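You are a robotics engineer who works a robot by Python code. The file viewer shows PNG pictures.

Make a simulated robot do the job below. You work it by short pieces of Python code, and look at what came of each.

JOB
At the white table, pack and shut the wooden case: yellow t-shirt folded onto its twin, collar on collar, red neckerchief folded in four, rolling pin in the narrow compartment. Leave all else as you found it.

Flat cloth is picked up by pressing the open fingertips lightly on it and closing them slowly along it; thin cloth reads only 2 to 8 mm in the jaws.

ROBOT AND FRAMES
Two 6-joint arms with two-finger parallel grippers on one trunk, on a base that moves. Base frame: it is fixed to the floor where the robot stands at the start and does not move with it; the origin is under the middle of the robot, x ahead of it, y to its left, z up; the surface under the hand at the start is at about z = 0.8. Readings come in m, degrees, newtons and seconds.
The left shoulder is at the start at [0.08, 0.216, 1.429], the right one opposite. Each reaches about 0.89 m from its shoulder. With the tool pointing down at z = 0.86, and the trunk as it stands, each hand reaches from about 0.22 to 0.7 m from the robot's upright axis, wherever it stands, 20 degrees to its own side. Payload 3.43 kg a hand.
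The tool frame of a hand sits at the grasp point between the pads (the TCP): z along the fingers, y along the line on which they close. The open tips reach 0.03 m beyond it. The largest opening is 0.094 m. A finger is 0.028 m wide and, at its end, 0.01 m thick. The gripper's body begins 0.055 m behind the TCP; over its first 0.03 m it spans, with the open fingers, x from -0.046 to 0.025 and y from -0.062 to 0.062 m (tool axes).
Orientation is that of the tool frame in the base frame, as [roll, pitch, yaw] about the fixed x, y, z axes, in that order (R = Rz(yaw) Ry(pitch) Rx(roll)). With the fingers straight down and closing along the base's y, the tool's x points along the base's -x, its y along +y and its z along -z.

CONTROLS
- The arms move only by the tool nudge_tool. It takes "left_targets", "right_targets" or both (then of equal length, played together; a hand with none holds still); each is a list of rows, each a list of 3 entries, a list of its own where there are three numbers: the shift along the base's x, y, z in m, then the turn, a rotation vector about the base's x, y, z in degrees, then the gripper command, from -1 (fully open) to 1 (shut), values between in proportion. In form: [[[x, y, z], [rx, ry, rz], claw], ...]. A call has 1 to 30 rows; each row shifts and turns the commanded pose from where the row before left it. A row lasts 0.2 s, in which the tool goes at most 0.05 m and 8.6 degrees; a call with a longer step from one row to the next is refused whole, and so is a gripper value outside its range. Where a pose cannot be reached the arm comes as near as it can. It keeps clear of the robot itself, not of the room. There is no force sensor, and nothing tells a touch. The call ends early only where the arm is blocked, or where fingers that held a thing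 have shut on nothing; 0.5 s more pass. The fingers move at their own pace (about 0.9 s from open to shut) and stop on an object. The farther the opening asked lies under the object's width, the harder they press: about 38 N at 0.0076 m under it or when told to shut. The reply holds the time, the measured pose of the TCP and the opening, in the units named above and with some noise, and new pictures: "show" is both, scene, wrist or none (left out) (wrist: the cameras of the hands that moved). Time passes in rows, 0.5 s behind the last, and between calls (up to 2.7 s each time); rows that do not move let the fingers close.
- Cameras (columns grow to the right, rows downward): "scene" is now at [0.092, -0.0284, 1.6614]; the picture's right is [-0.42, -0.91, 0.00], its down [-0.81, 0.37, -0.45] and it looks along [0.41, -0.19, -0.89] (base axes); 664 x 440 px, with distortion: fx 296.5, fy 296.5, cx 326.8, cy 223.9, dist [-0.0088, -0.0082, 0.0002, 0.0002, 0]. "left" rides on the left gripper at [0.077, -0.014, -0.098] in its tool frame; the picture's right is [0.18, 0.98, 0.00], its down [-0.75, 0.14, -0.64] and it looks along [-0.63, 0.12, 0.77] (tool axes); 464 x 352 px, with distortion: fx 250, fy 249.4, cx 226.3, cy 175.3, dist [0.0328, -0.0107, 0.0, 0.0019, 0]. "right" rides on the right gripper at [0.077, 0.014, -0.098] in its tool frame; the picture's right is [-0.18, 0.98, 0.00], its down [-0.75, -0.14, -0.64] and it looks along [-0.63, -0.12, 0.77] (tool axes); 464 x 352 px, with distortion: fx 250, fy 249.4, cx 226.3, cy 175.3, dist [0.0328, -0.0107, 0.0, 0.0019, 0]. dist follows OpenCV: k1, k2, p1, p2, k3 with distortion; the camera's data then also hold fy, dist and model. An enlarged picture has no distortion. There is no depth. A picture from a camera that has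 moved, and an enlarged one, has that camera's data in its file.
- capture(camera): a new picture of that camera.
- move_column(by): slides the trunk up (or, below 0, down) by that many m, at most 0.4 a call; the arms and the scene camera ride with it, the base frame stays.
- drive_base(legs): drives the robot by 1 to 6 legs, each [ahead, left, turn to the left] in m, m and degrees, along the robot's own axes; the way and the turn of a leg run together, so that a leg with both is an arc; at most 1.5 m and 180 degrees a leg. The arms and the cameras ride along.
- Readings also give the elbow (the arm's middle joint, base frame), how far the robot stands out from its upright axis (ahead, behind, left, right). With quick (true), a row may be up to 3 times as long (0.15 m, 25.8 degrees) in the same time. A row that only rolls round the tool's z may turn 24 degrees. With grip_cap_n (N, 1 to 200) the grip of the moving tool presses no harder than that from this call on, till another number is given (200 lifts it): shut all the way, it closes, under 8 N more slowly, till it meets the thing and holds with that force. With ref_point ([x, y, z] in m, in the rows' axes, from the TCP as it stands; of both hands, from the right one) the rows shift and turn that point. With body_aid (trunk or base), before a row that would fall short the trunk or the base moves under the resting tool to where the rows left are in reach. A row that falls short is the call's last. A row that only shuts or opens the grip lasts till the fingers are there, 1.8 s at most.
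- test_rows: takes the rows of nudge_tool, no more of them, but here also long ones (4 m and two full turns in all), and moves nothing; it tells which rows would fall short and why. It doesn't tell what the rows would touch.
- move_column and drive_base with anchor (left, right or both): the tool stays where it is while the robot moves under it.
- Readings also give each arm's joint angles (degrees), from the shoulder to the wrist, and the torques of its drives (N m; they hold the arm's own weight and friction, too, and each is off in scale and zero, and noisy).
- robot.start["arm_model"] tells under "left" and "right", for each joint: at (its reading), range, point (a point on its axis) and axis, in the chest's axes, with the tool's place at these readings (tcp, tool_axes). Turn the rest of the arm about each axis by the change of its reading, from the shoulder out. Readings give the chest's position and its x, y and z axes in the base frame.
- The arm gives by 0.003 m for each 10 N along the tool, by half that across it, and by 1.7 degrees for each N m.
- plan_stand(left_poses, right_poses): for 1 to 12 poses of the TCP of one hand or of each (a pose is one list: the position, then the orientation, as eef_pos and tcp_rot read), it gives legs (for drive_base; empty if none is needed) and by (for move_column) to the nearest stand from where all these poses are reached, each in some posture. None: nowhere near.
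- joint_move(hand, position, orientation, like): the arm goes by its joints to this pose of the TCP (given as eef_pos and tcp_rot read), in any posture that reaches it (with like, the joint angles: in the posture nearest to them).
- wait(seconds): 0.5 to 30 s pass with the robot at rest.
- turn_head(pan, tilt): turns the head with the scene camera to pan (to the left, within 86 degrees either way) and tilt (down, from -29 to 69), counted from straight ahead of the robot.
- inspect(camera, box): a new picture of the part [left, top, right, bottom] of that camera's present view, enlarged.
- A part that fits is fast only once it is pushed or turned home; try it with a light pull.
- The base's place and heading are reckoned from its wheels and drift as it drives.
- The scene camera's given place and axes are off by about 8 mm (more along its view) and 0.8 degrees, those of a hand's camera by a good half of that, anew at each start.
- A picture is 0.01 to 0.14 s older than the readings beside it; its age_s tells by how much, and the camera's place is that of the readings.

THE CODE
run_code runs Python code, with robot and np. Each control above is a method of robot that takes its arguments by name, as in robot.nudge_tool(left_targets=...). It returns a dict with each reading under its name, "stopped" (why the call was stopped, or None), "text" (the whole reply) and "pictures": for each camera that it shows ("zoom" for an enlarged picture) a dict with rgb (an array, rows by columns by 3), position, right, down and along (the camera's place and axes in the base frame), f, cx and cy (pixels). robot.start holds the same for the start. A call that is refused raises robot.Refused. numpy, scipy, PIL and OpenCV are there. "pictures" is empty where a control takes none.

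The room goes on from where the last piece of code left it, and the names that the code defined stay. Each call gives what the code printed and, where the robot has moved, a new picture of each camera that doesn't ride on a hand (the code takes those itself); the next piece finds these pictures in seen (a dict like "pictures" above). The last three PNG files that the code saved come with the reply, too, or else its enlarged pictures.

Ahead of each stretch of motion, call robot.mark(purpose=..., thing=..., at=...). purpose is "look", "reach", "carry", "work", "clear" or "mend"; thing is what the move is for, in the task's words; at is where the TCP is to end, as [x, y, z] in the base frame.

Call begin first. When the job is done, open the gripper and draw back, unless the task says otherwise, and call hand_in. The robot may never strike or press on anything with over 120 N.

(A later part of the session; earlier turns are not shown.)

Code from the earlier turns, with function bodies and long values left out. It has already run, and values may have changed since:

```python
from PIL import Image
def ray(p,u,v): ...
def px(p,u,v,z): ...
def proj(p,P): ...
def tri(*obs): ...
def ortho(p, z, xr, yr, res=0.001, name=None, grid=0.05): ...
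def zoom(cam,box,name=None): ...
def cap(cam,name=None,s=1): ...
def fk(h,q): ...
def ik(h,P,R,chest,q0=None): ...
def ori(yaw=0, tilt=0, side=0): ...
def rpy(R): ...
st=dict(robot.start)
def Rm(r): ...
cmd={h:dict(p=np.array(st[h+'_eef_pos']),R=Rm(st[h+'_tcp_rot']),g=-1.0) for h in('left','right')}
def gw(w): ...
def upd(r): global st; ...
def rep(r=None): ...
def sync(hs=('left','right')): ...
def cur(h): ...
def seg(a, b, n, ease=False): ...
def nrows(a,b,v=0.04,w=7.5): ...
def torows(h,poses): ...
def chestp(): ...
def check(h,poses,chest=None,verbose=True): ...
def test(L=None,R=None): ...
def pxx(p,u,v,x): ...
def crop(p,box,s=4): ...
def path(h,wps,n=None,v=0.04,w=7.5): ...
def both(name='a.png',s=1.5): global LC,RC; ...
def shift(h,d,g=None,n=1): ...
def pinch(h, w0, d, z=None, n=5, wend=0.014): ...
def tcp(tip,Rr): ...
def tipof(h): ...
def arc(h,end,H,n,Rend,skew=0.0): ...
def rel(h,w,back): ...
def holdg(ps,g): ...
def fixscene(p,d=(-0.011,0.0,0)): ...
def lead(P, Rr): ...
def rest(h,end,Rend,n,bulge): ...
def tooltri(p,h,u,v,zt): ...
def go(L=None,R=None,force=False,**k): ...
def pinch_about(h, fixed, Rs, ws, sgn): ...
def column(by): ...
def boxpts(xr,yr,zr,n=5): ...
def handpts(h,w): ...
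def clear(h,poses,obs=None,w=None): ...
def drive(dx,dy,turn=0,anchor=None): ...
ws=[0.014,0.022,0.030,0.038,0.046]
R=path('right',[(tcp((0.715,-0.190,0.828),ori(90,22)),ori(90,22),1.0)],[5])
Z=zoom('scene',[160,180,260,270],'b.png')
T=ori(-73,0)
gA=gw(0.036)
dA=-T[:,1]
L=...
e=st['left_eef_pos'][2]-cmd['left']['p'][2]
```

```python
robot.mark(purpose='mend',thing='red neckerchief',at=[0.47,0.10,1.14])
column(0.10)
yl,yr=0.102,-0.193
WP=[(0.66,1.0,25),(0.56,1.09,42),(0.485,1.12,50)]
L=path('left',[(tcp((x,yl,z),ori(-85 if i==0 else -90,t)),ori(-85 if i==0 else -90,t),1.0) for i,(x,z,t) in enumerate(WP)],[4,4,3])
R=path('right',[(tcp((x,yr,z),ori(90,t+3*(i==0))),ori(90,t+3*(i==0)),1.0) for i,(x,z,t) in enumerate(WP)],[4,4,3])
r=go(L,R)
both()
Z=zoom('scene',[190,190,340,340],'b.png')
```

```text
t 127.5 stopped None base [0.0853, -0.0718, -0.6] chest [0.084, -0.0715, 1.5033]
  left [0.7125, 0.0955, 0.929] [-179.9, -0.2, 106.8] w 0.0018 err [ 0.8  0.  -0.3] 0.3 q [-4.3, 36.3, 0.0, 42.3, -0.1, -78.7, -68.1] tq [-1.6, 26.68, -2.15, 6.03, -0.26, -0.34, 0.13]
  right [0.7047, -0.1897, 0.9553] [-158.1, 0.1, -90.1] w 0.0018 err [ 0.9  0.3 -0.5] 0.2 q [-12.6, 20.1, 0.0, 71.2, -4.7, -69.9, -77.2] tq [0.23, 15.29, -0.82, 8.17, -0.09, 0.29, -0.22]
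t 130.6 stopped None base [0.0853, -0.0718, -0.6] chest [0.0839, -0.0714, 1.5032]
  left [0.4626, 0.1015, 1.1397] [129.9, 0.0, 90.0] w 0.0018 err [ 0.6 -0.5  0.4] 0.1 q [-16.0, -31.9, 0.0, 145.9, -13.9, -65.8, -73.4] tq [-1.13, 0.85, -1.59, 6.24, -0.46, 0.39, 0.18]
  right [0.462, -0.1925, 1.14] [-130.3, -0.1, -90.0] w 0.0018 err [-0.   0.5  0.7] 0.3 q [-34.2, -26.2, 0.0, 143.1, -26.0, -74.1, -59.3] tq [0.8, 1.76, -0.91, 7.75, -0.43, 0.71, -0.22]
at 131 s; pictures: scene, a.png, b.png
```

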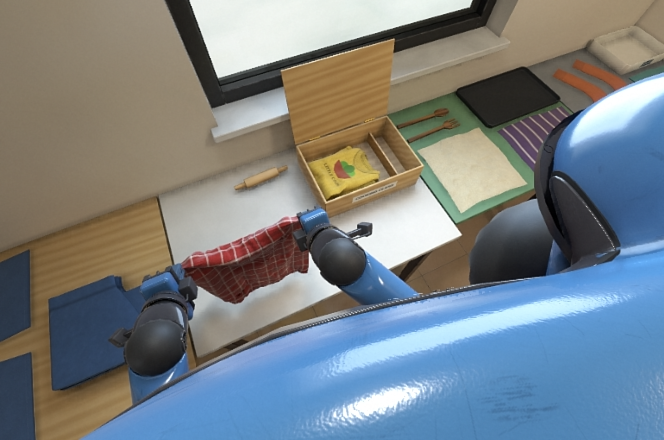

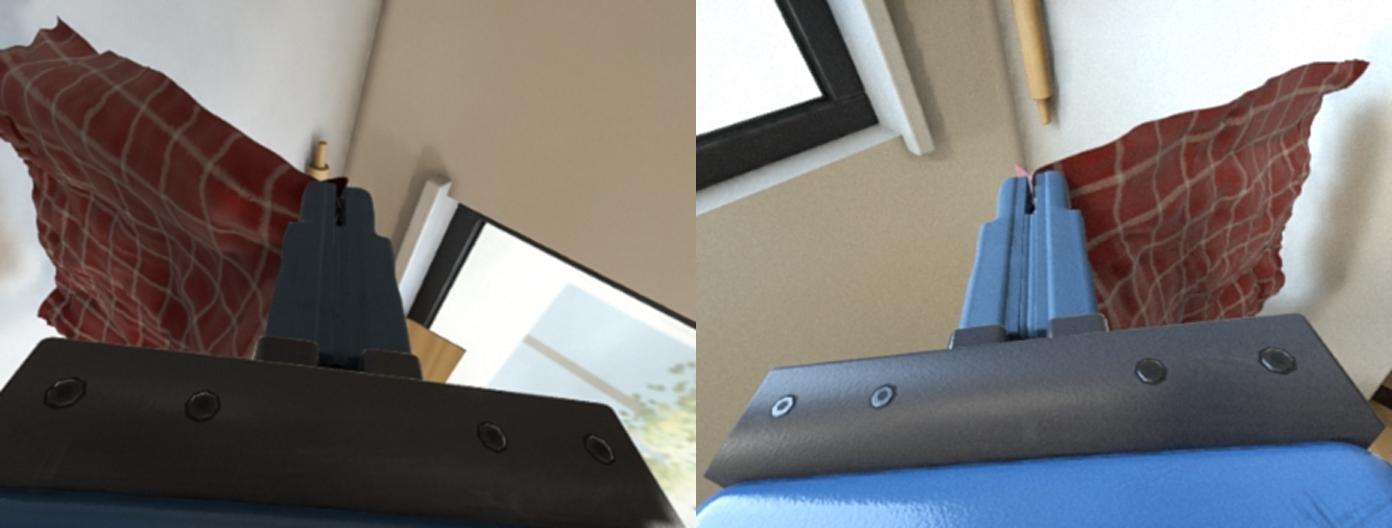

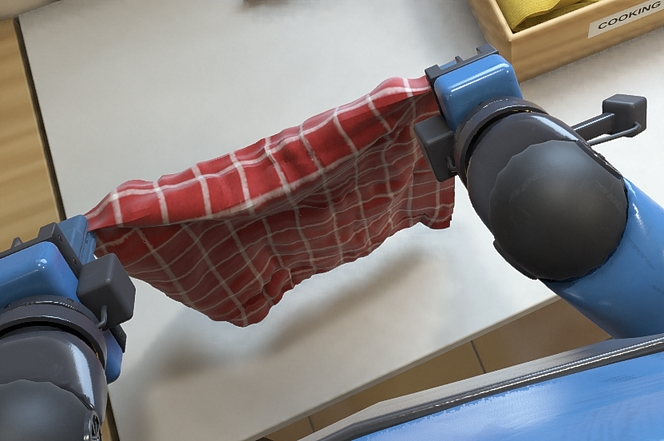

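```python
Zl=zoom('left',[0,0,180,140],'a.png')
Zr=zoom('right',[300,100,460,230],'b.png')
Zs=zoom('scene',[200,255,280,315],'c.png')
for z in (0.82,0.84,0.86): print(z,px(LC,40,13,z),px(LC,1,45,z),px(fixscene(Z),245,327,z),px(RC,(1368-696)/1.5,65/1.5,z),px(fixscene(Z),450,227,z))
print(LC['position'])
```

```text
0.82 [0.51168245 0.09665201 0.82      ] [0.46602709 0.06549157 0.82      ] [0.46358889 0.06709136 0.82      ] [ 0.46711005 -0.15718997  0.82      ] [ 0.47161387 -0.16996917  0.82      ]
0.84 [0.50463377 0.10107208 0.84      ] [0.46144094 0.07159235 0.84      ] [0.45705055 0.06342383 0.84      ] [ 0.46233299 -0.16321097  0.84      ] [ 0.46490033 -0.16846127  0.84      ]
0.86 [0.4975851  0.10549214 0.86      ] [0.4568548  0.07769313 0.86      ] [0.4505122 0.0597563 0.86     ] [ 0.45755593 -0.16923197  0.86      ] [ 0.45818679 -0.16695338  0.86      ]
[0.381  0.1786 1.1908]
at 134 s; pictures: a.png, b.png, c.png
```

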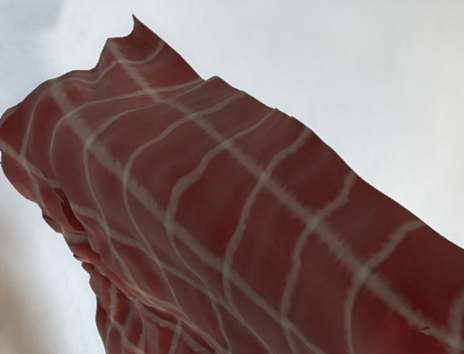

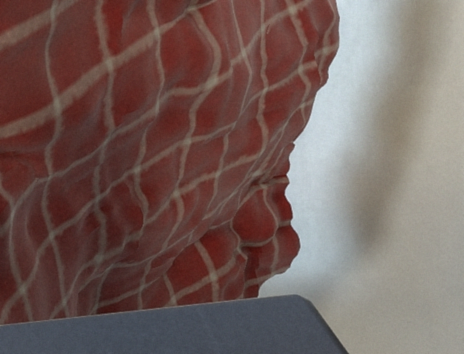

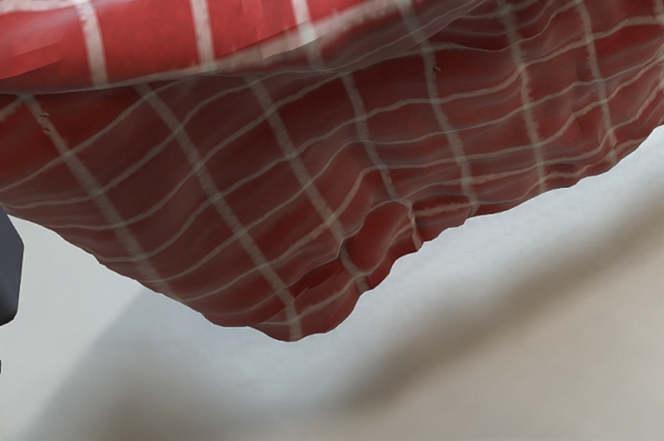

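```python
def pair(WP,ns,yl,yr,dxl=0.0):
    L=path('left',[(tcp((x+dxl,yl+dy,z),ori(-90,t)),ori(-90,t),1.0) for x,dy,z,t in WP],ns)
    R=path('right',[(tcp((x,yr+dy,z),ori(90,t)),ori(90,t),1.0) for x,dy,z,t in WP],ns)
    return L,R
robot.mark(purpose='work',thing='red neckerchief',at=[0.765,0.10,0.90])
L,R=pair([(0.49,0.06,1.115,50)],[2],yl,yr)
r=go(L,R)
column(-0.045)
L,R=pair([(0.52,0.025,1.05,48),(0.58,0.0,1.015,44),(0.68,0.0,0.945,38),(0.775,0.0,0.875,36)],[3,3,4,4],yl,yr)
print(min(clear('right',R)))
r=go(L,R)
both()
Z=zoom('scene',[140,140,360,330],'b.png')
ortho(fixscene(Z),0.805,(0.4,0.85),(-0.3,0.2),res=0.0006,name='c.png');
```

```text
t 135.2 stopped None base [0.0853, -0.0718, -0.6] chest [0.0838, -0.0711, 1.5032]
  left [0.4672, 0.1619, 1.1347] [130.0, 0.0, 89.9] w 0.0018 err [ 0.2 -0.1  0.4] 0.1 q [8.1, -32.2, 0.0, 145.2, 6.4, -63.3, -97.7] tq [-1.7, 0.88, -2.02, 6.3, -0.16, 0.45, 0.11]
  right [0.4674, -0.1332, 1.1353] [-130.3, -0.1, -89.9] w 0.0018 err [ 0.4 -0.2  1. ] 0.3 q [-46.6, -18.6, 0.0, 137.3, -33.7, -81.1, -50.5] tq [0.29, 3.64, -0.76, 7.89, -0.72, 0.67, -0.16]
t 136.4 stopped None base [0.0853, -0.0718, -0.6] chest [0.0832, -0.0714, 1.4588]
  left [0.4671, 0.1618, 1.0901] [130.0, 0.0, 89.9] w 0.0018 err [ 0.1 -0.2  0.8] 0.1 q [8.1, -32.2, 0.0, 145.1, 6.4, -63.3, -97.7] tq [-1.12, 0.51, -1.63, 5.82, -0.05, 0.54, 0.1]
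  right [0.467, -0.1334, 1.0906] [-130.2, -0.1, -89.9] w 0.0018 err [-0.  -0.4  1.3] 0.2 q [-46.6, -18.7, 0.0, 137.3, -33.7, -80.9, -50.4] tq [0.33, 3.0, -0.73, 7.53, -0.72, 0.79, -0.11]
(39, 0)
t 140.7 stopped None base [0.0854, -0.0718, -0.6] chest [0.0832, -0.0714, 1.4588]
  left [0.7583, 0.1018, 0.8991] [143.8, -0.1, 90.1] w 0.0018 err [ 0.9 -0.2 -0.2] 0.2 q [-4.4, 20.3, 0.0, 64.2, -4.2, -48.5, -83.1] tq [-1.07, 22.54, -2.16, 6.31, -0.28, 0.22, 0.09]
  right [0.759, -0.1925, 0.8992] [-143.9, 0.1, -90.2] w 0.0018 err [ 1.6  0.5 -0.1] 0.2 q [-12.0, 23.1, 0.0, 60.0, -9.1, -47.8, -74.5] tq [0.57, 16.1, -0.83, 8.27, -0.11, 0.59, -0.22]
at 141 s; pictures: scene, a.png, b.png, c.png
```

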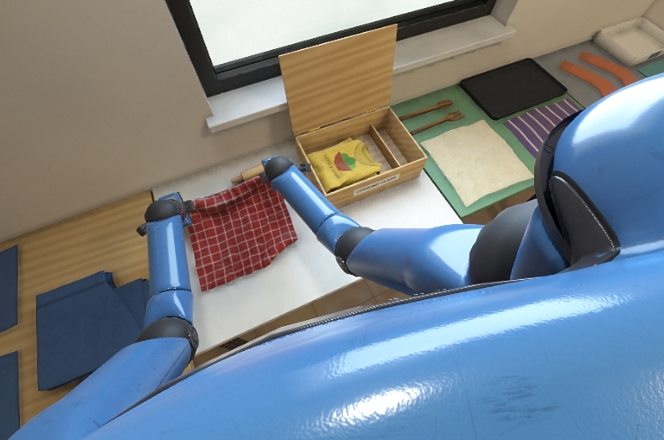

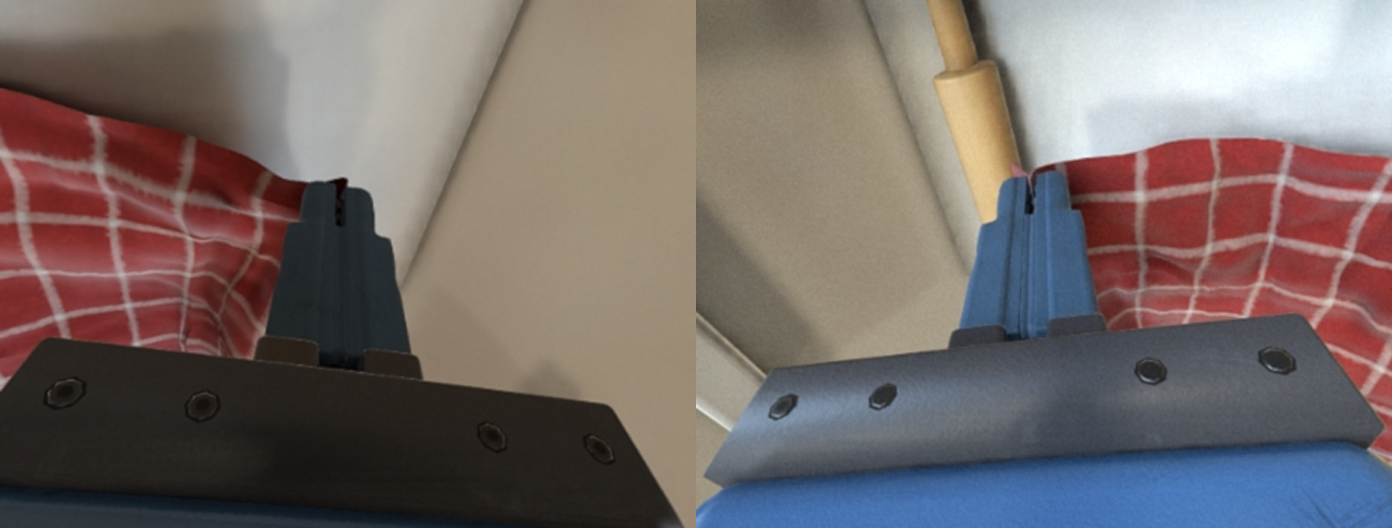

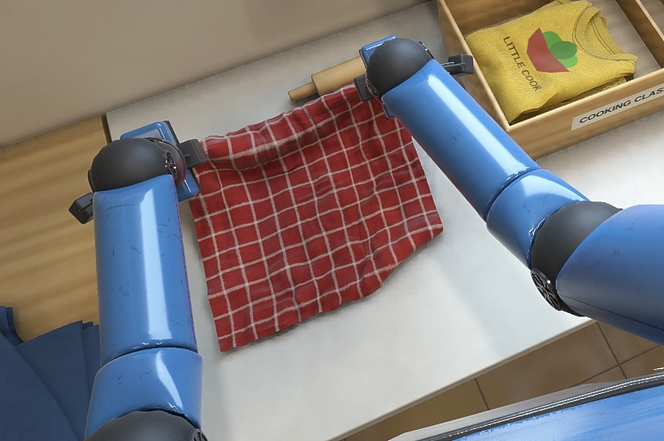

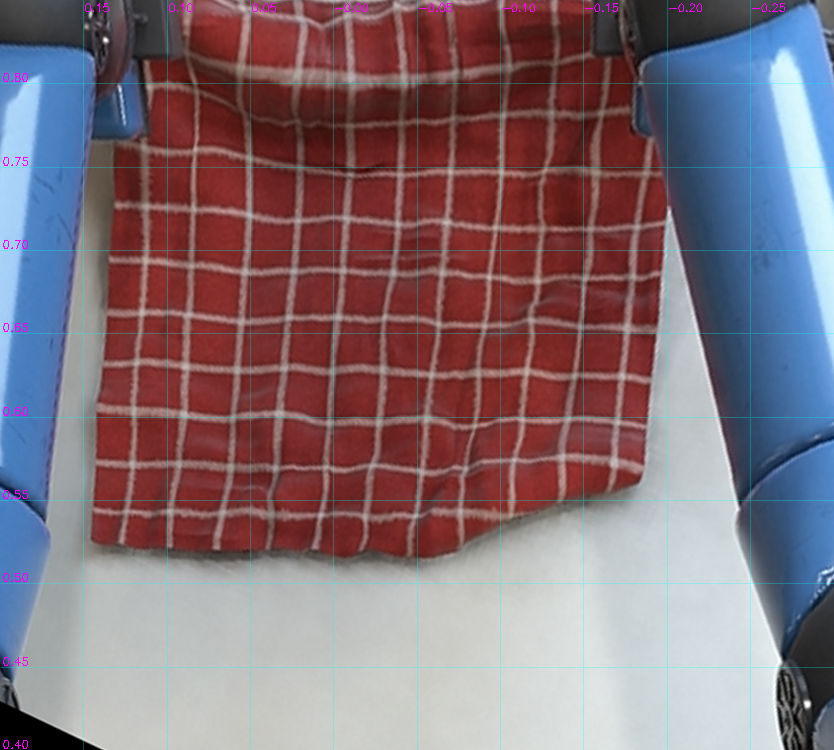

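```python
robot.mark(purpose='mend',thing='red neckerchief',at=[0.835,0.10,0.93])
L,R=pair([(0.81,0.0,0.895,42),(0.86,0.0,0.915,48)],[2,3],yl,yr)
print(min(clear('right',R)))
r=go(L,R)
both()
Z=zoom('scene',[140,140,360,330],'b.png')
ortho(fixscene(Z),0.805,(0.45,0.9),(-0.3,0.2),res=0.0006,name='c.png');
```

```text
(44, 0)
t 142.9 stopped None base [0.0853, -0.0718, -0.6] chest [0.0841, -0.0714, 1.4588]
  left [0.8382, 0.1018, 0.9345] [131.9, -0.2, 90.1] w 0.0018 err [ 0.5 -0.2 -0.6] 0.2 q [-4.0, 30.3, 0.0, 49.4, -7.0, -32.0, -81.0] tq [-1.27, 25.92, -1.89, 7.84, -0.32, 0.51, 0.07]
  right [0.8388, -0.1926, 0.9345] [-132.1, -0.1, -90.2] w 0.0018 err [ 1.1  0.4 -0.6] 0.2 q [-11.1, 33.9, 0.0, 43.4, -15.6, -30.8, -69.4] tq [0.45, 19.53, -0.8, 8.03, -0.19, 0.82, -0.17]
at 143 s; pictures: scene, a.png, b.png, c.png
```

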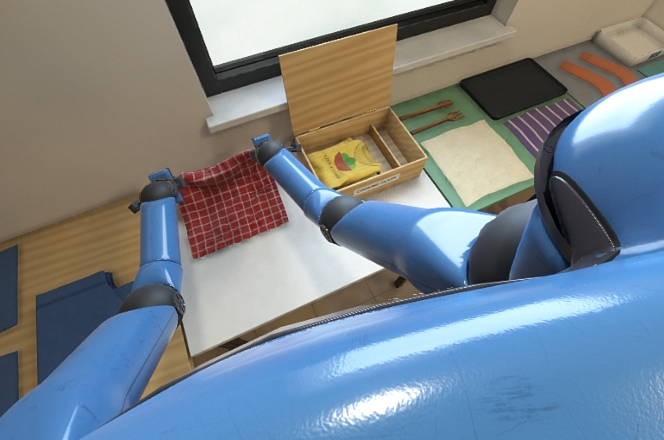

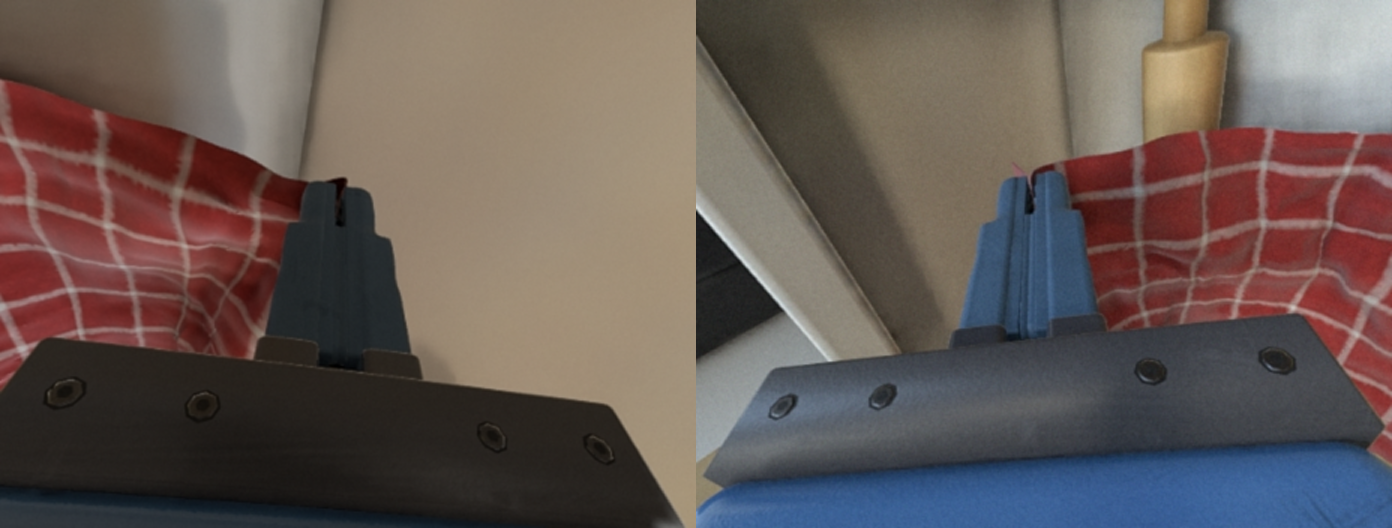

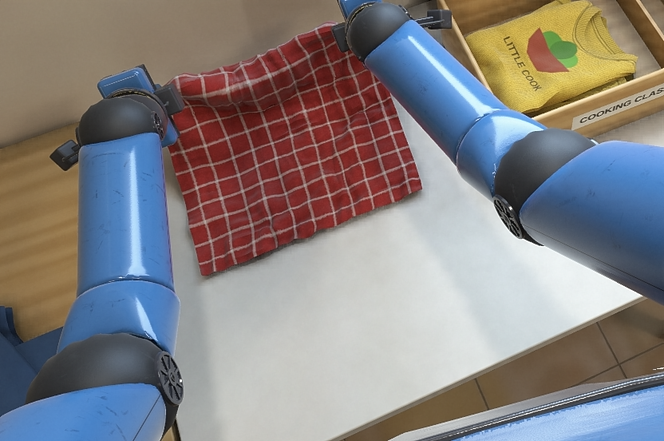

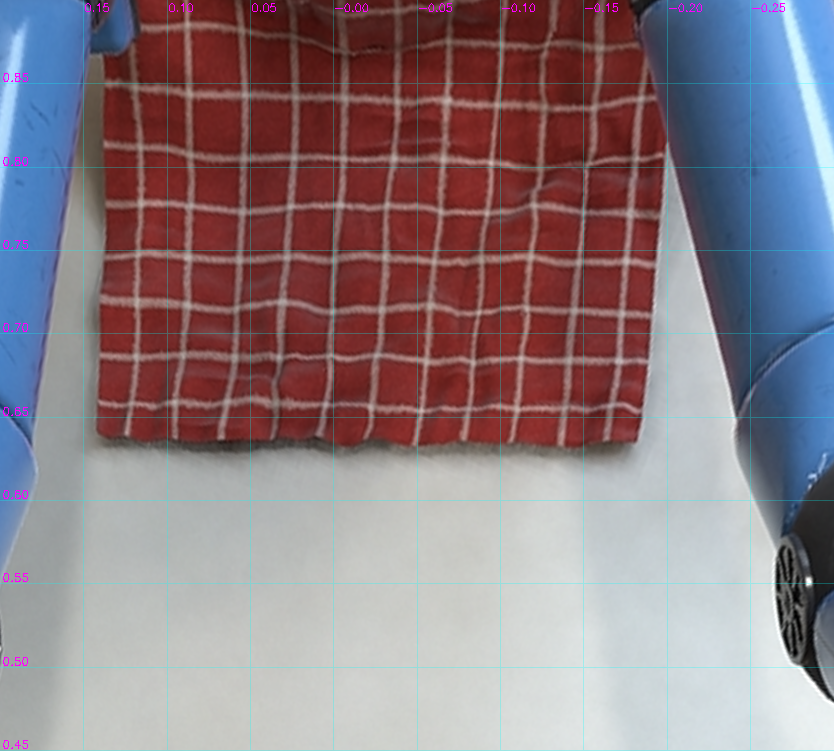

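```python
robot.mark(purpose='work',thing='red neckerchief',at=[0.655,0.13,0.845])
L,R=pair([(0.825,0.005,0.92,48),(0.79,0.012,0.92,48),(0.745,0.02,0.906,47),(0.708,0.026,0.876,46),(0.69,0.027,0.848,45)],[2,2,2,2,2],yl,yr)
r=go(L,R)
both()
Z=zoom('scene',[140,140,360,330],'b.png')
Image.fromarray(np.hstack([ortho(LC,0.804,(0.58,0.84),(0.0,0.2),res=0.0004,grid=0.02),ortho(RC,0.804,(0.58,0.84),(-0.25,-0.05),res=0.0004,grid=0.02)])).save('c.png')
```

```text
t 145.7 stopped None base [0.0853, -0.0718, -0.6] chest [0.0834, -0.0715, 1.4588]
  left [0.6691, 0.1292, 0.8697] [134.9, 0.2, 90.1] w 0.0018 err [0.3 0.2 0.5] 0.2 q [-1.5, 2.0, 0.0, 79.5, -2.6, -36.4, -86.1] tq [-1.67, 16.09, -2.5, 7.01, -0.42, 0.43, 0.07]
  right [0.6694, -0.166, 0.8692] [-134.9, 0.0, -89.8] w 0.0018 err [ 0.6  0.  -0. ] 0.2 q [-19.2, 6.2, 0.0, 74.4, -20.7, -38.8, -60.4] tq [0.4, 11.89, -0.86, 8.22, -0.32, 0.7, -0.19]
at 146 s; pictures: scene, a.png, b.png, c.png
```

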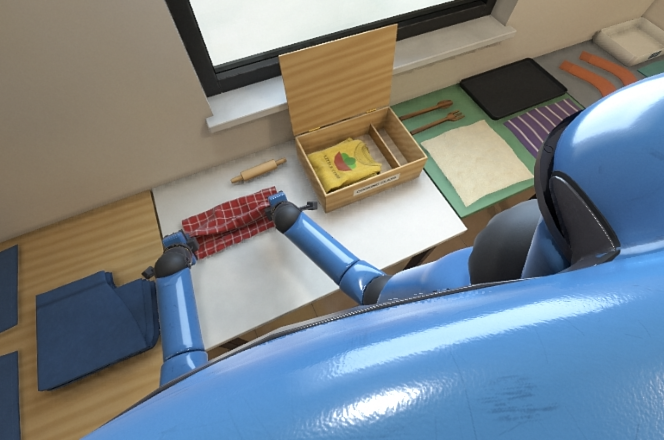

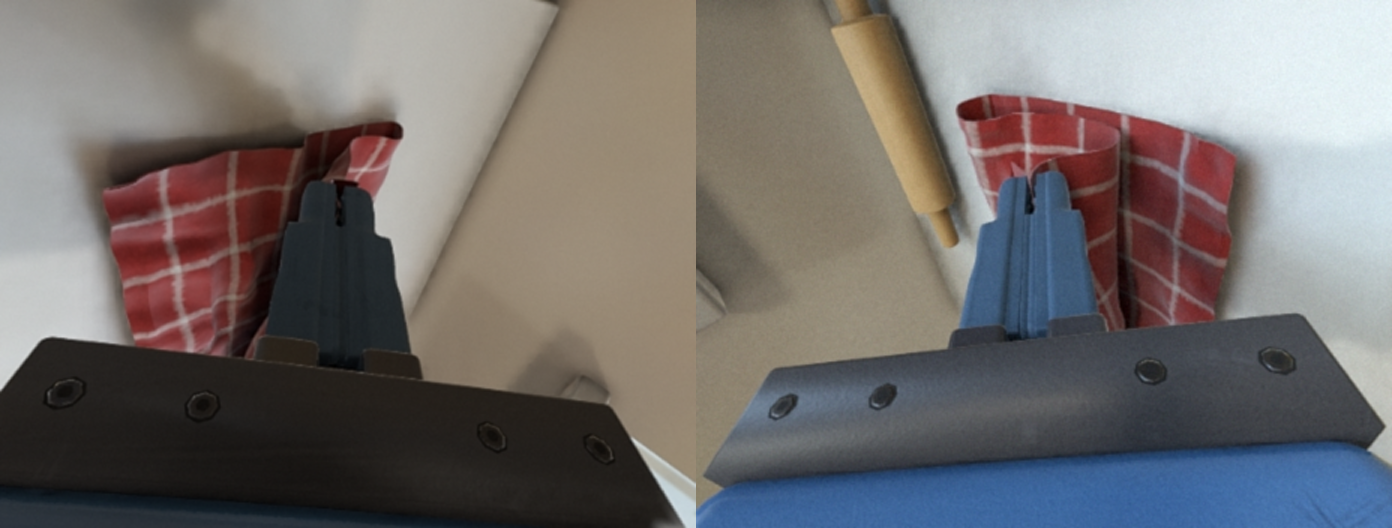

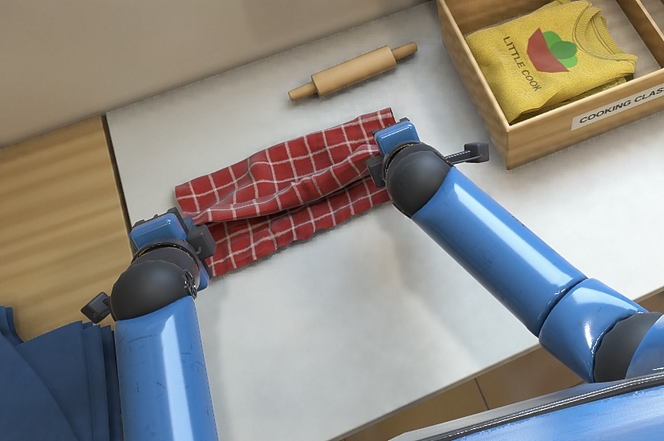

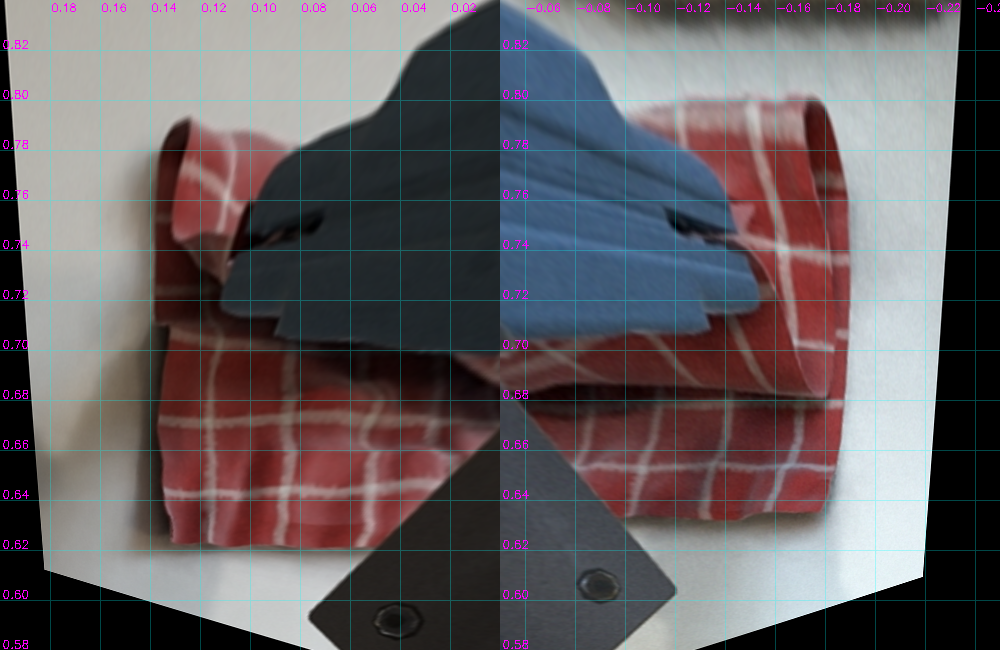

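```python
g=gw(0.022)
def relstroke(h,yaw,x,y):
    P=path(h,[(tcp((x,y,0.824),ori(yaw,42)),ori(yaw,42),1.0)],[3])
    P+=[(P[-1][0],P[-1][1],g)]
    P+=seg(P[-1],(tcp((x-0.022,y,0.820),ori(yaw,28)),ori(yaw,28),g),2)
    P+=seg(P[-1],(tcp((x-0.048,y,0.820),ori(yaw,16)),ori(yaw,16),g),2)
    P+=seg(P[-1],(tcp((x-0.065,y,0.885),ori(yaw,12)),ori(yaw,12),g),2)
    return P
L=relstroke('left',-90,0.663,0.125);R=relstroke('right',90,0.671,-0.166)
robot.mark(purpose='work',thing='red neckerchief',at=L[-1][0].tolist())
r=go(L,R)
both()
Z=zoom('scene',[160,160,320,290],'b.png')
Image.fromarray(np.hstack([ortho(LC,0.806,(0.58,0.84),(0.0,0.2),res=0.0004,grid=0.02),ortho(RC,0.806,(0.58,0.84),(-0.25,-0.05),res=0.0004,grid=0.02)])).save('c.png')
```

```text
t 149.2 stopped None base [0.0854, -0.0718, -0.6] chest [0.0828, -0.0715, 1.4588]
  left [0.5915, 0.1251, 0.9156] [167.8, 0.1, 90.1] w 0.022 err [-0.3  0.1  1.3] 0.2 q [-2.0, 4.2, 0.0, 95.3, -0.5, -87.3, -87.3] tq [-1.05, 15.35, -1.38, 6.36, -0.29, -0.04, 0.14]
  right [0.5995, -0.1657, 0.9154] [-167.9, -0.1, -90.0] w 0.022 err [-0.3  0.3  1.1] 0.1 q [-17.9, 9.3, 0.0, 88.8, -3.7, -86.7, -72.9] tq [0.34, 12.32, -0.79, 7.65, -0.12, 0.27, -0.15]
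at 149 s; pictures: scene, a.png, b.png, c.png
```

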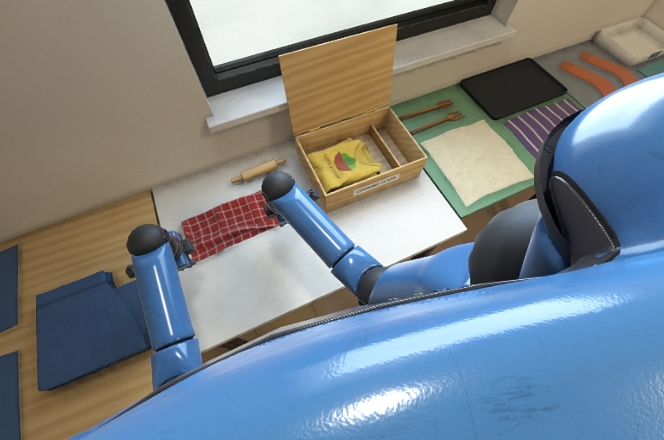

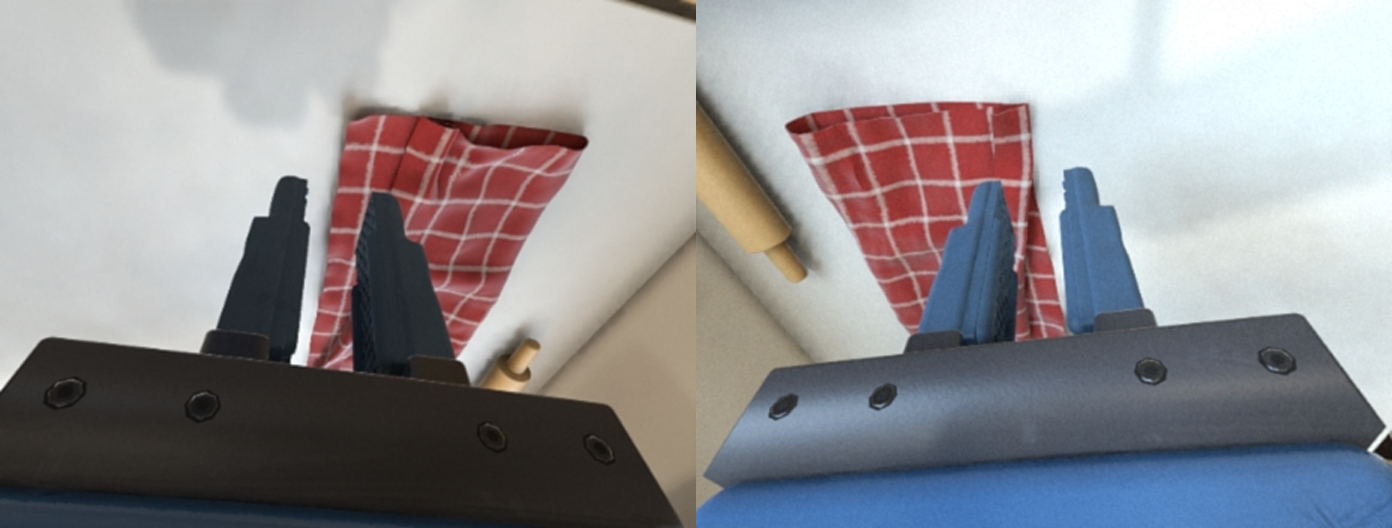

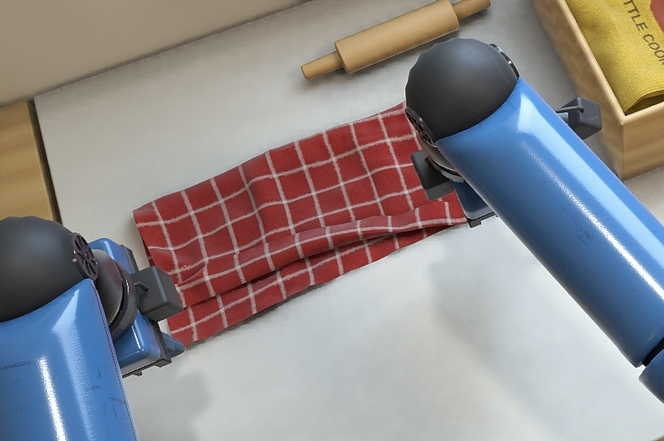

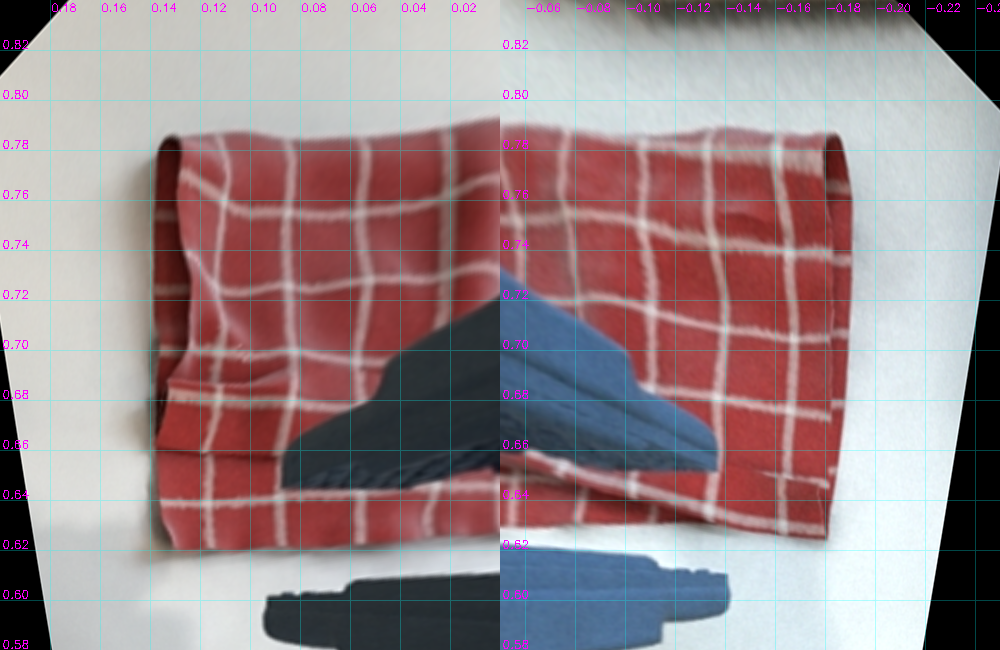

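```python
Zl=zoom('left',[200,55,360,175]);Zr=zoom('right',[110,50,270,170])
Image.fromarray(np.hstack([crop(Zl,[0,0,464,352],1.5),crop(Zr,[0,0,464,352],1.5)])).save('a.png')
Zs=zoom('scene',[180,195,280,265],'b.png')
ortho(fixscene(Zs),0.808,(0.58,0.84),(-0.2,0.18),res=0.0003,grid=0.02,name='c.png');
```

```text
at 149 s; pictures: a.png, b.png, c.png
```

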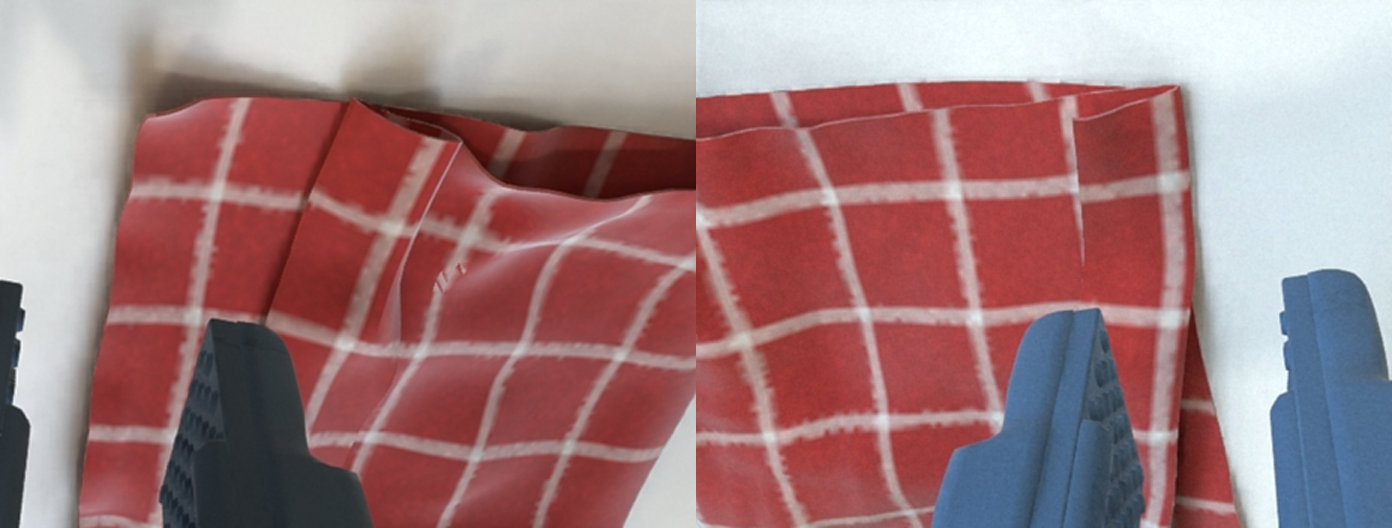

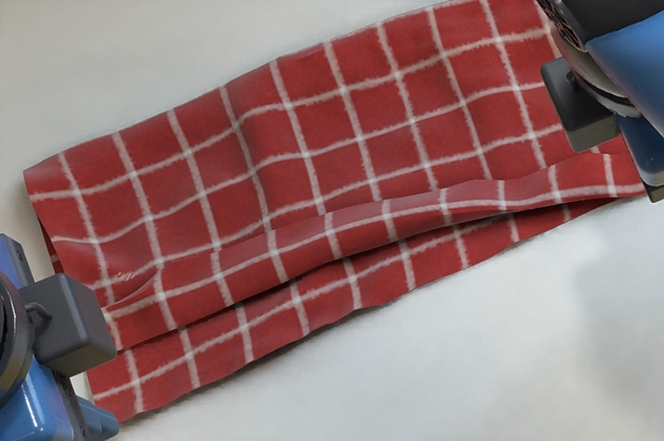

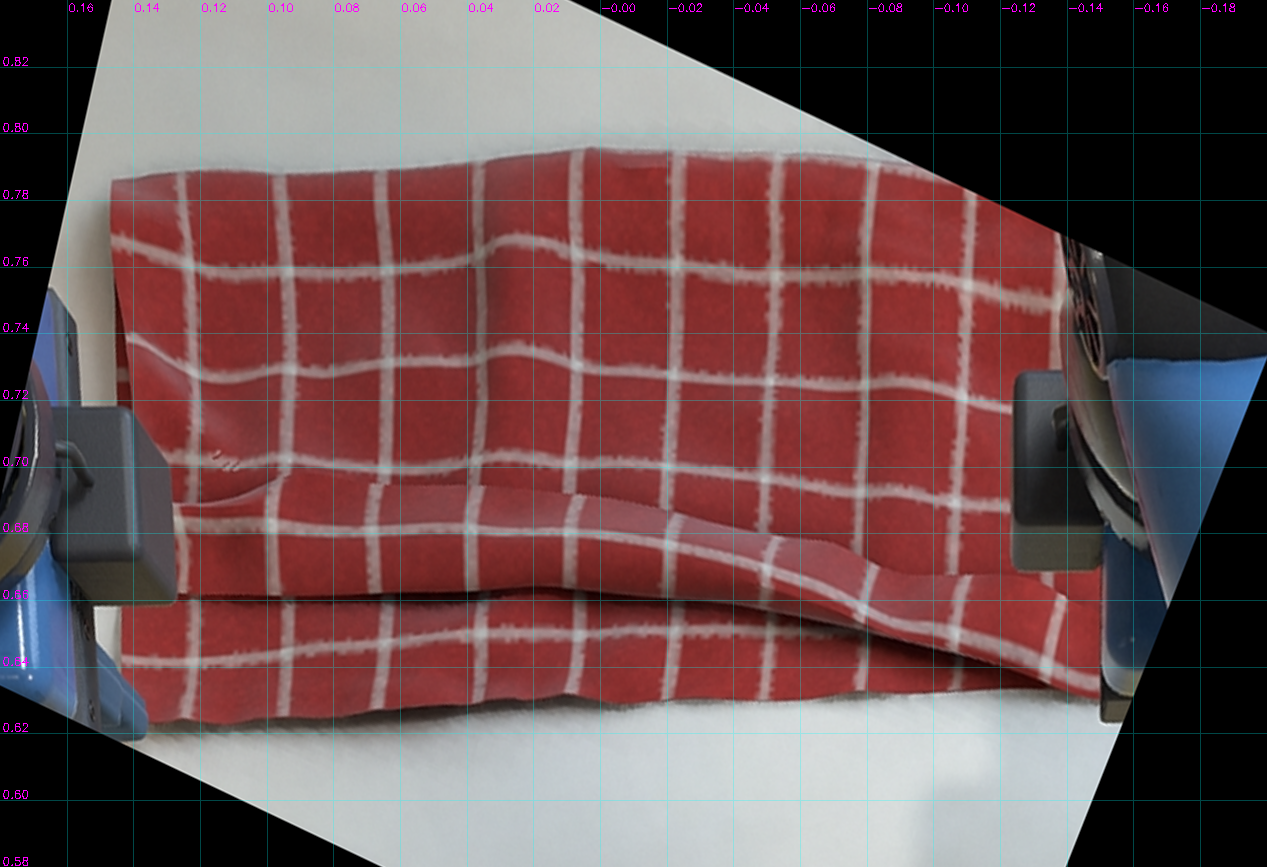

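```python
Sf=fixscene(Zs)
def t2(a,b): 
    X,e=tri((Zl,a[0]/1.5,a[1]/1.5),(Sf,*b));return X,e[0]
print('bottom 1x1',t2((213,195),(135,383)),'bottom 1x2',t2((197,317),(187,357)))
print('foldback 11x1',t2((393,228),(116,314)),'11x2',t2((347,345),(163,298)))
print('top 9x1',t2((468,240),(107,289)),'9x2',t2((427,352),(157,263)))
print('top 8x1',t2((566,242),(92,240)),'8x2',t2((519,352),(147,217)))
print('top 7x1',t2((660,278),(77,192)),'7x2',t2((622,355),(136,176)))
```

```text
bottom 1x1 (array([0.635 , 0.1205, 0.8171]), 0.0009) bottom 1x2 (array([0.6384, 0.0935, 0.8162]), 0.0005)
foldback 11x1 (array([0.6736, 0.1187, 0.8205]), 0.0013) 11x2 (array([0.6699, 0.094 , 0.8249]), 0.0009)
top 9x1 (array([0.6887, 0.1188, 0.823 ]), 0.0005) 9x2 (array([0.6913, 0.092 , 0.8227]), 0.0012)
top 8x1 (array([0.7179, 0.1188, 0.8197]), 0.0035) 8x2 (array([0.7204, 0.0904, 0.8179]), 0.003)
top 7x1 (array([0.7418, 0.1161, 0.8267]), 0.0055) 7x2 (array([0.7494, 0.0901, 0.8156]), 0.0019)
at 149 s; pictures: none, as the robot has not moved
```

```python
OL=ori(-90,0,-8);OR=ori(90,0,8);g=gw(0.022)
robot.mark(purpose='mend',thing='red neckerchief',at=[0.728,0.10,0.84])
L=path('left',[(tcp((0.613,0.228,0.925),OL),OL,g)],[7])
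R=path('right',[(tcp((0.613,0.088,0.925),OR),OR,g)],[7])
for h,P,O_ in(('left',(0.728,0.10,0.808),OL),('right',(0.728,-0.04,0.808),OR),('left',(0.62,0.10,0.87),OL),('right',(0.62,-0.04,0.87),OR)):
    print(h,ik(h,tcp(P,O_),O_,np.array([0.2,-0.2,1.379]),st[h+'_joint angles']))
r=go(L,R)
drive(0.115,-0.128)
column(-0.08)
sync()
for h in cmd: cmd[h]['g']=g
both()
Z=zoom('scene',[120,170,340,340],'b.png')
Image.fromarray(np.hstack([ortho(LC,0.81,(0.58,0.84),(-0.05,0.2),res=0.0004,grid=0.02),ortho(RC,0.81,(0.58,0.84),(-0.2,0.05),res=0.0004,grid=0.02)])).save('c.png')
```

```text
left (array([  14.6,   17.4,    0. ,   78.6,    7.8,  -98. , -103.7]), 0.0)
right (array([-37.4,  38.4,   0. ,  44.2,   6.5, -77.8, -53.7]), 0.0)
left (array([  19. ,    2.3,    0. ,  109.6,    8.3, -114.3, -105.7]), 0.0)
right (array([-45.2,  21.4,   0. ,  83.7,   5.7, -99.4, -43.6]), 0.0)
t 151.1 stopped None base [0.0853, -0.0717, -0.6] chest [0.0834, -0.0719, 1.4588]
  left [0.6125, 0.2317, 0.9565] [-179.9, 8.1, 90.0] w 0.022 err [-0.5 -0.5  1.8] 0.1 q [15.5, 17.5, 0.0, 85.5, 8.1, -105.0, -102.8] tq [-1.24, 19.68, -1.68, 5.47, -0.13, -0.25, 0.13]
  right [0.6122, 0.084, 0.956] [179.9, 8.0, -90.1] w 0.022 err [-0.8  0.2  1.3] 0.1 q [-38.0, 37.5, 0.0, 52.8, 6.4, -85.7, -52.9] tq [0.48, 19.3, -0.82, 7.92, 0.2, 0.1, -0.19]
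t 153.4 stopped None base [0.1994, -0.1978, -0.8] chest [0.2031, -0.2019, 1.4588]
  left [0.7322, 0.1009, 0.956] [-179.9, 8.0, 89.9] w 0.022 err [0. 0. 0.] 0.0 q [15.5, 17.4, 0.0, 85.5, 8.1, -104.9, -102.8] tq [-1.07, 21.57, -2.49, 5.54, -0.17, -0.37, 0.2]
  right [0.732, -0.0472, 0.9556] [179.8, 8.0, -90.3] w 0.022 err [0. 0. 0.] 0.0 q [-37.9, 37.5, 0.0, 52.9, 6.4, -85.7, -52.9] tq [0.21, 20.11, -0.78, 7.47, 0.21, 0.02, -0.19]
t 155.0 stopped None base [0.1993, -0.1976, -0.8] chest [0.2013, -0.2001, 1.3791]
  left [0.7311, 0.1025, 0.8769] [-180.0, 8.1, 89.9] w 0.022 err [-1.1  1.6  0.9] 0.1 q [15.5, 17.5, 0.0, 85.5, 8.1, -104.9, -102.8] tq [-1.6, 20.1, -1.27, 5.56, -0.12, -0.27, 0.05]
  right [0.7307, -0.046, 0.8767] [179.9, 8.0, -90.2] w 0.022 err [-1.3  1.2  1.1] 0.1 q [-37.9, 37.5, 0.0, 53.1, 6.4, -85.8, -52.9] tq [0.41, 20.12, -0.78, 7.31, 0.12, 0.12, -0.19]
at 155 s; pictures: scene, a.png, b.png, c.png
```

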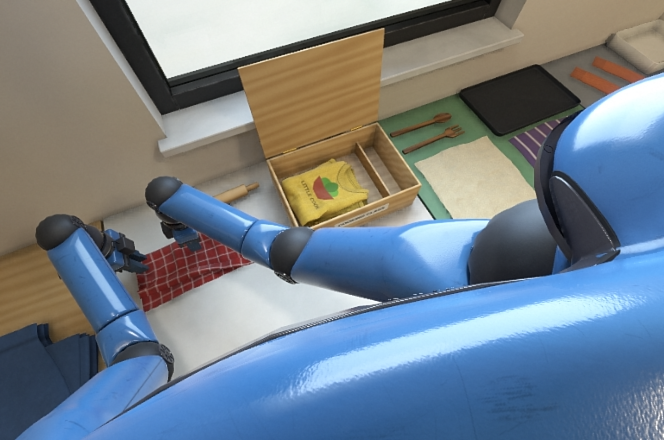

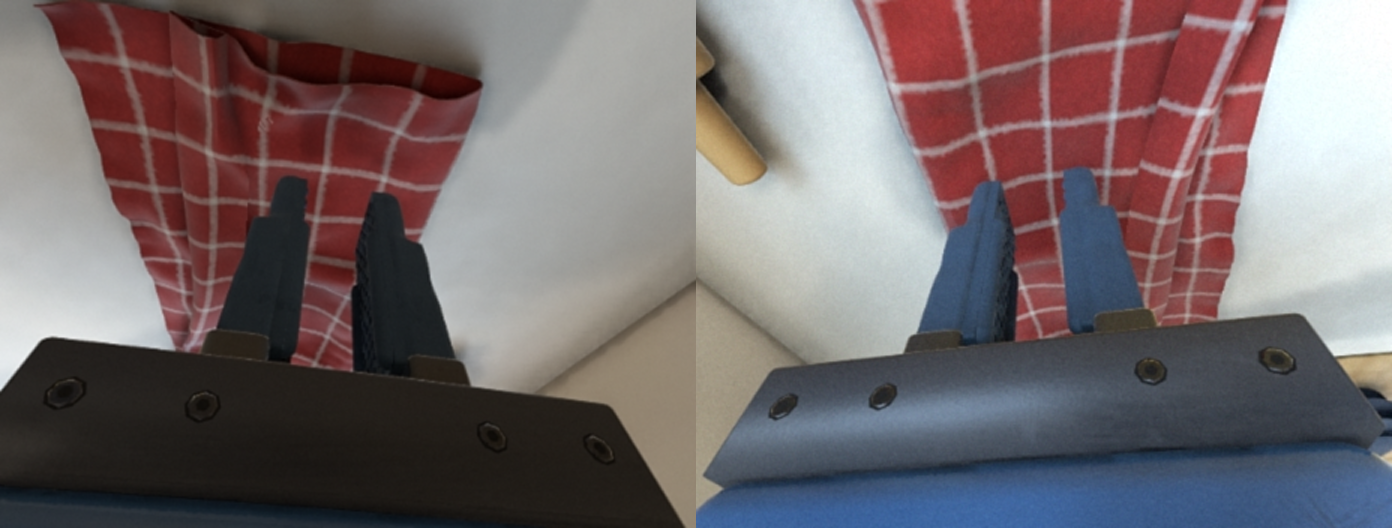

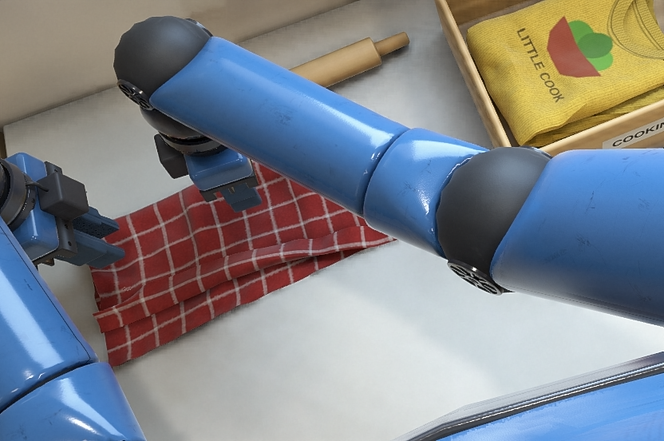

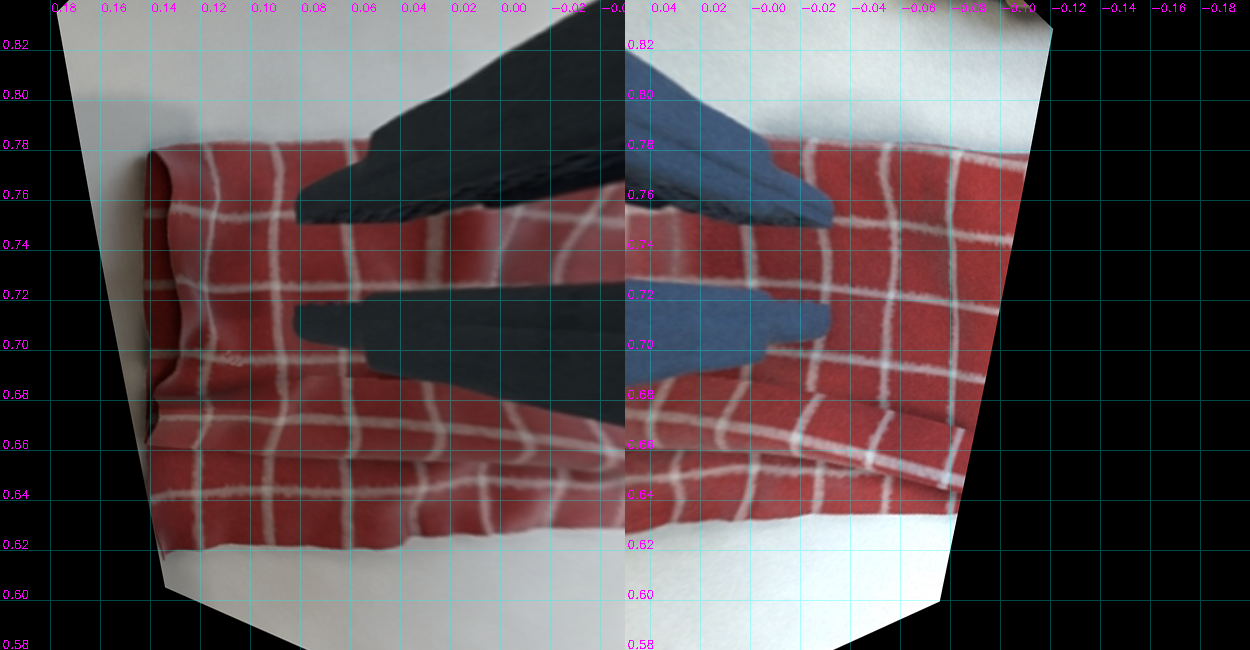

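```python
OL=ori(-90,7,-6);OR=ori(90,7,6)
def stroke(h,O_,y,x0):
    return path(h,[(tcp((x0,y,0.812),O_),O_,g),(tcp((x0-0.05,y,0.812),O_),O_,g),(tcp((x0-0.088,y,0.817),O_),O_,g),(tcp((x0-0.10,y,0.868),O_),O_,g)],[3,4,3,2])
L=stroke('left',OL,0.108,0.726);R=stroke('right',OR,-0.04,0.720)
robot.mark(purpose='mend',thing='red neckerchief',at=L[-1][0].tolist())
r=go(L,R)
both()
Z=zoom('scene',[120,190,300,330],'b.png')
Image.fromarray(np.hstack([ortho(LC,0.81,(0.58,0.84),(-0.05,0.2),res=0.0004,grid=0.02),ortho(RC,0.81,(0.58,0.84),(-0.2,0.05),res=0.0004,grid=0.02)])).save('c.png')
```

```text
t 158.3 stopped None base [0.1993, -0.1977, -0.8] chest [0.2012, -0.2003, 1.3792]
  left [0.623, 0.1103, 0.8969] [173.0, 5.8, 89.9] w 0.022 err [ 0.7 -0.8 -0.7] 0.2 q [21.2, -1.7, 0.0, 113.5, 8.2, -107.1, -107.4] tq [-1.83, 13.14, -1.65, 5.51, -0.25, -0.24, 0.14]
  right [0.6161, -0.0434, 0.8969] [-173.3, 5.9, -89.9] w 0.022 err [-0.2 -0.3 -0.7] 0.3 q [-49.1, 19.6, 0.0, 86.0, -1.1, -96.6, -41.7] tq [0.38, 15.46, -0.88, 7.47, -0.05, 0.14, -0.15]
at 158 s; pictures: scene, a.png, b.png, c.png
```

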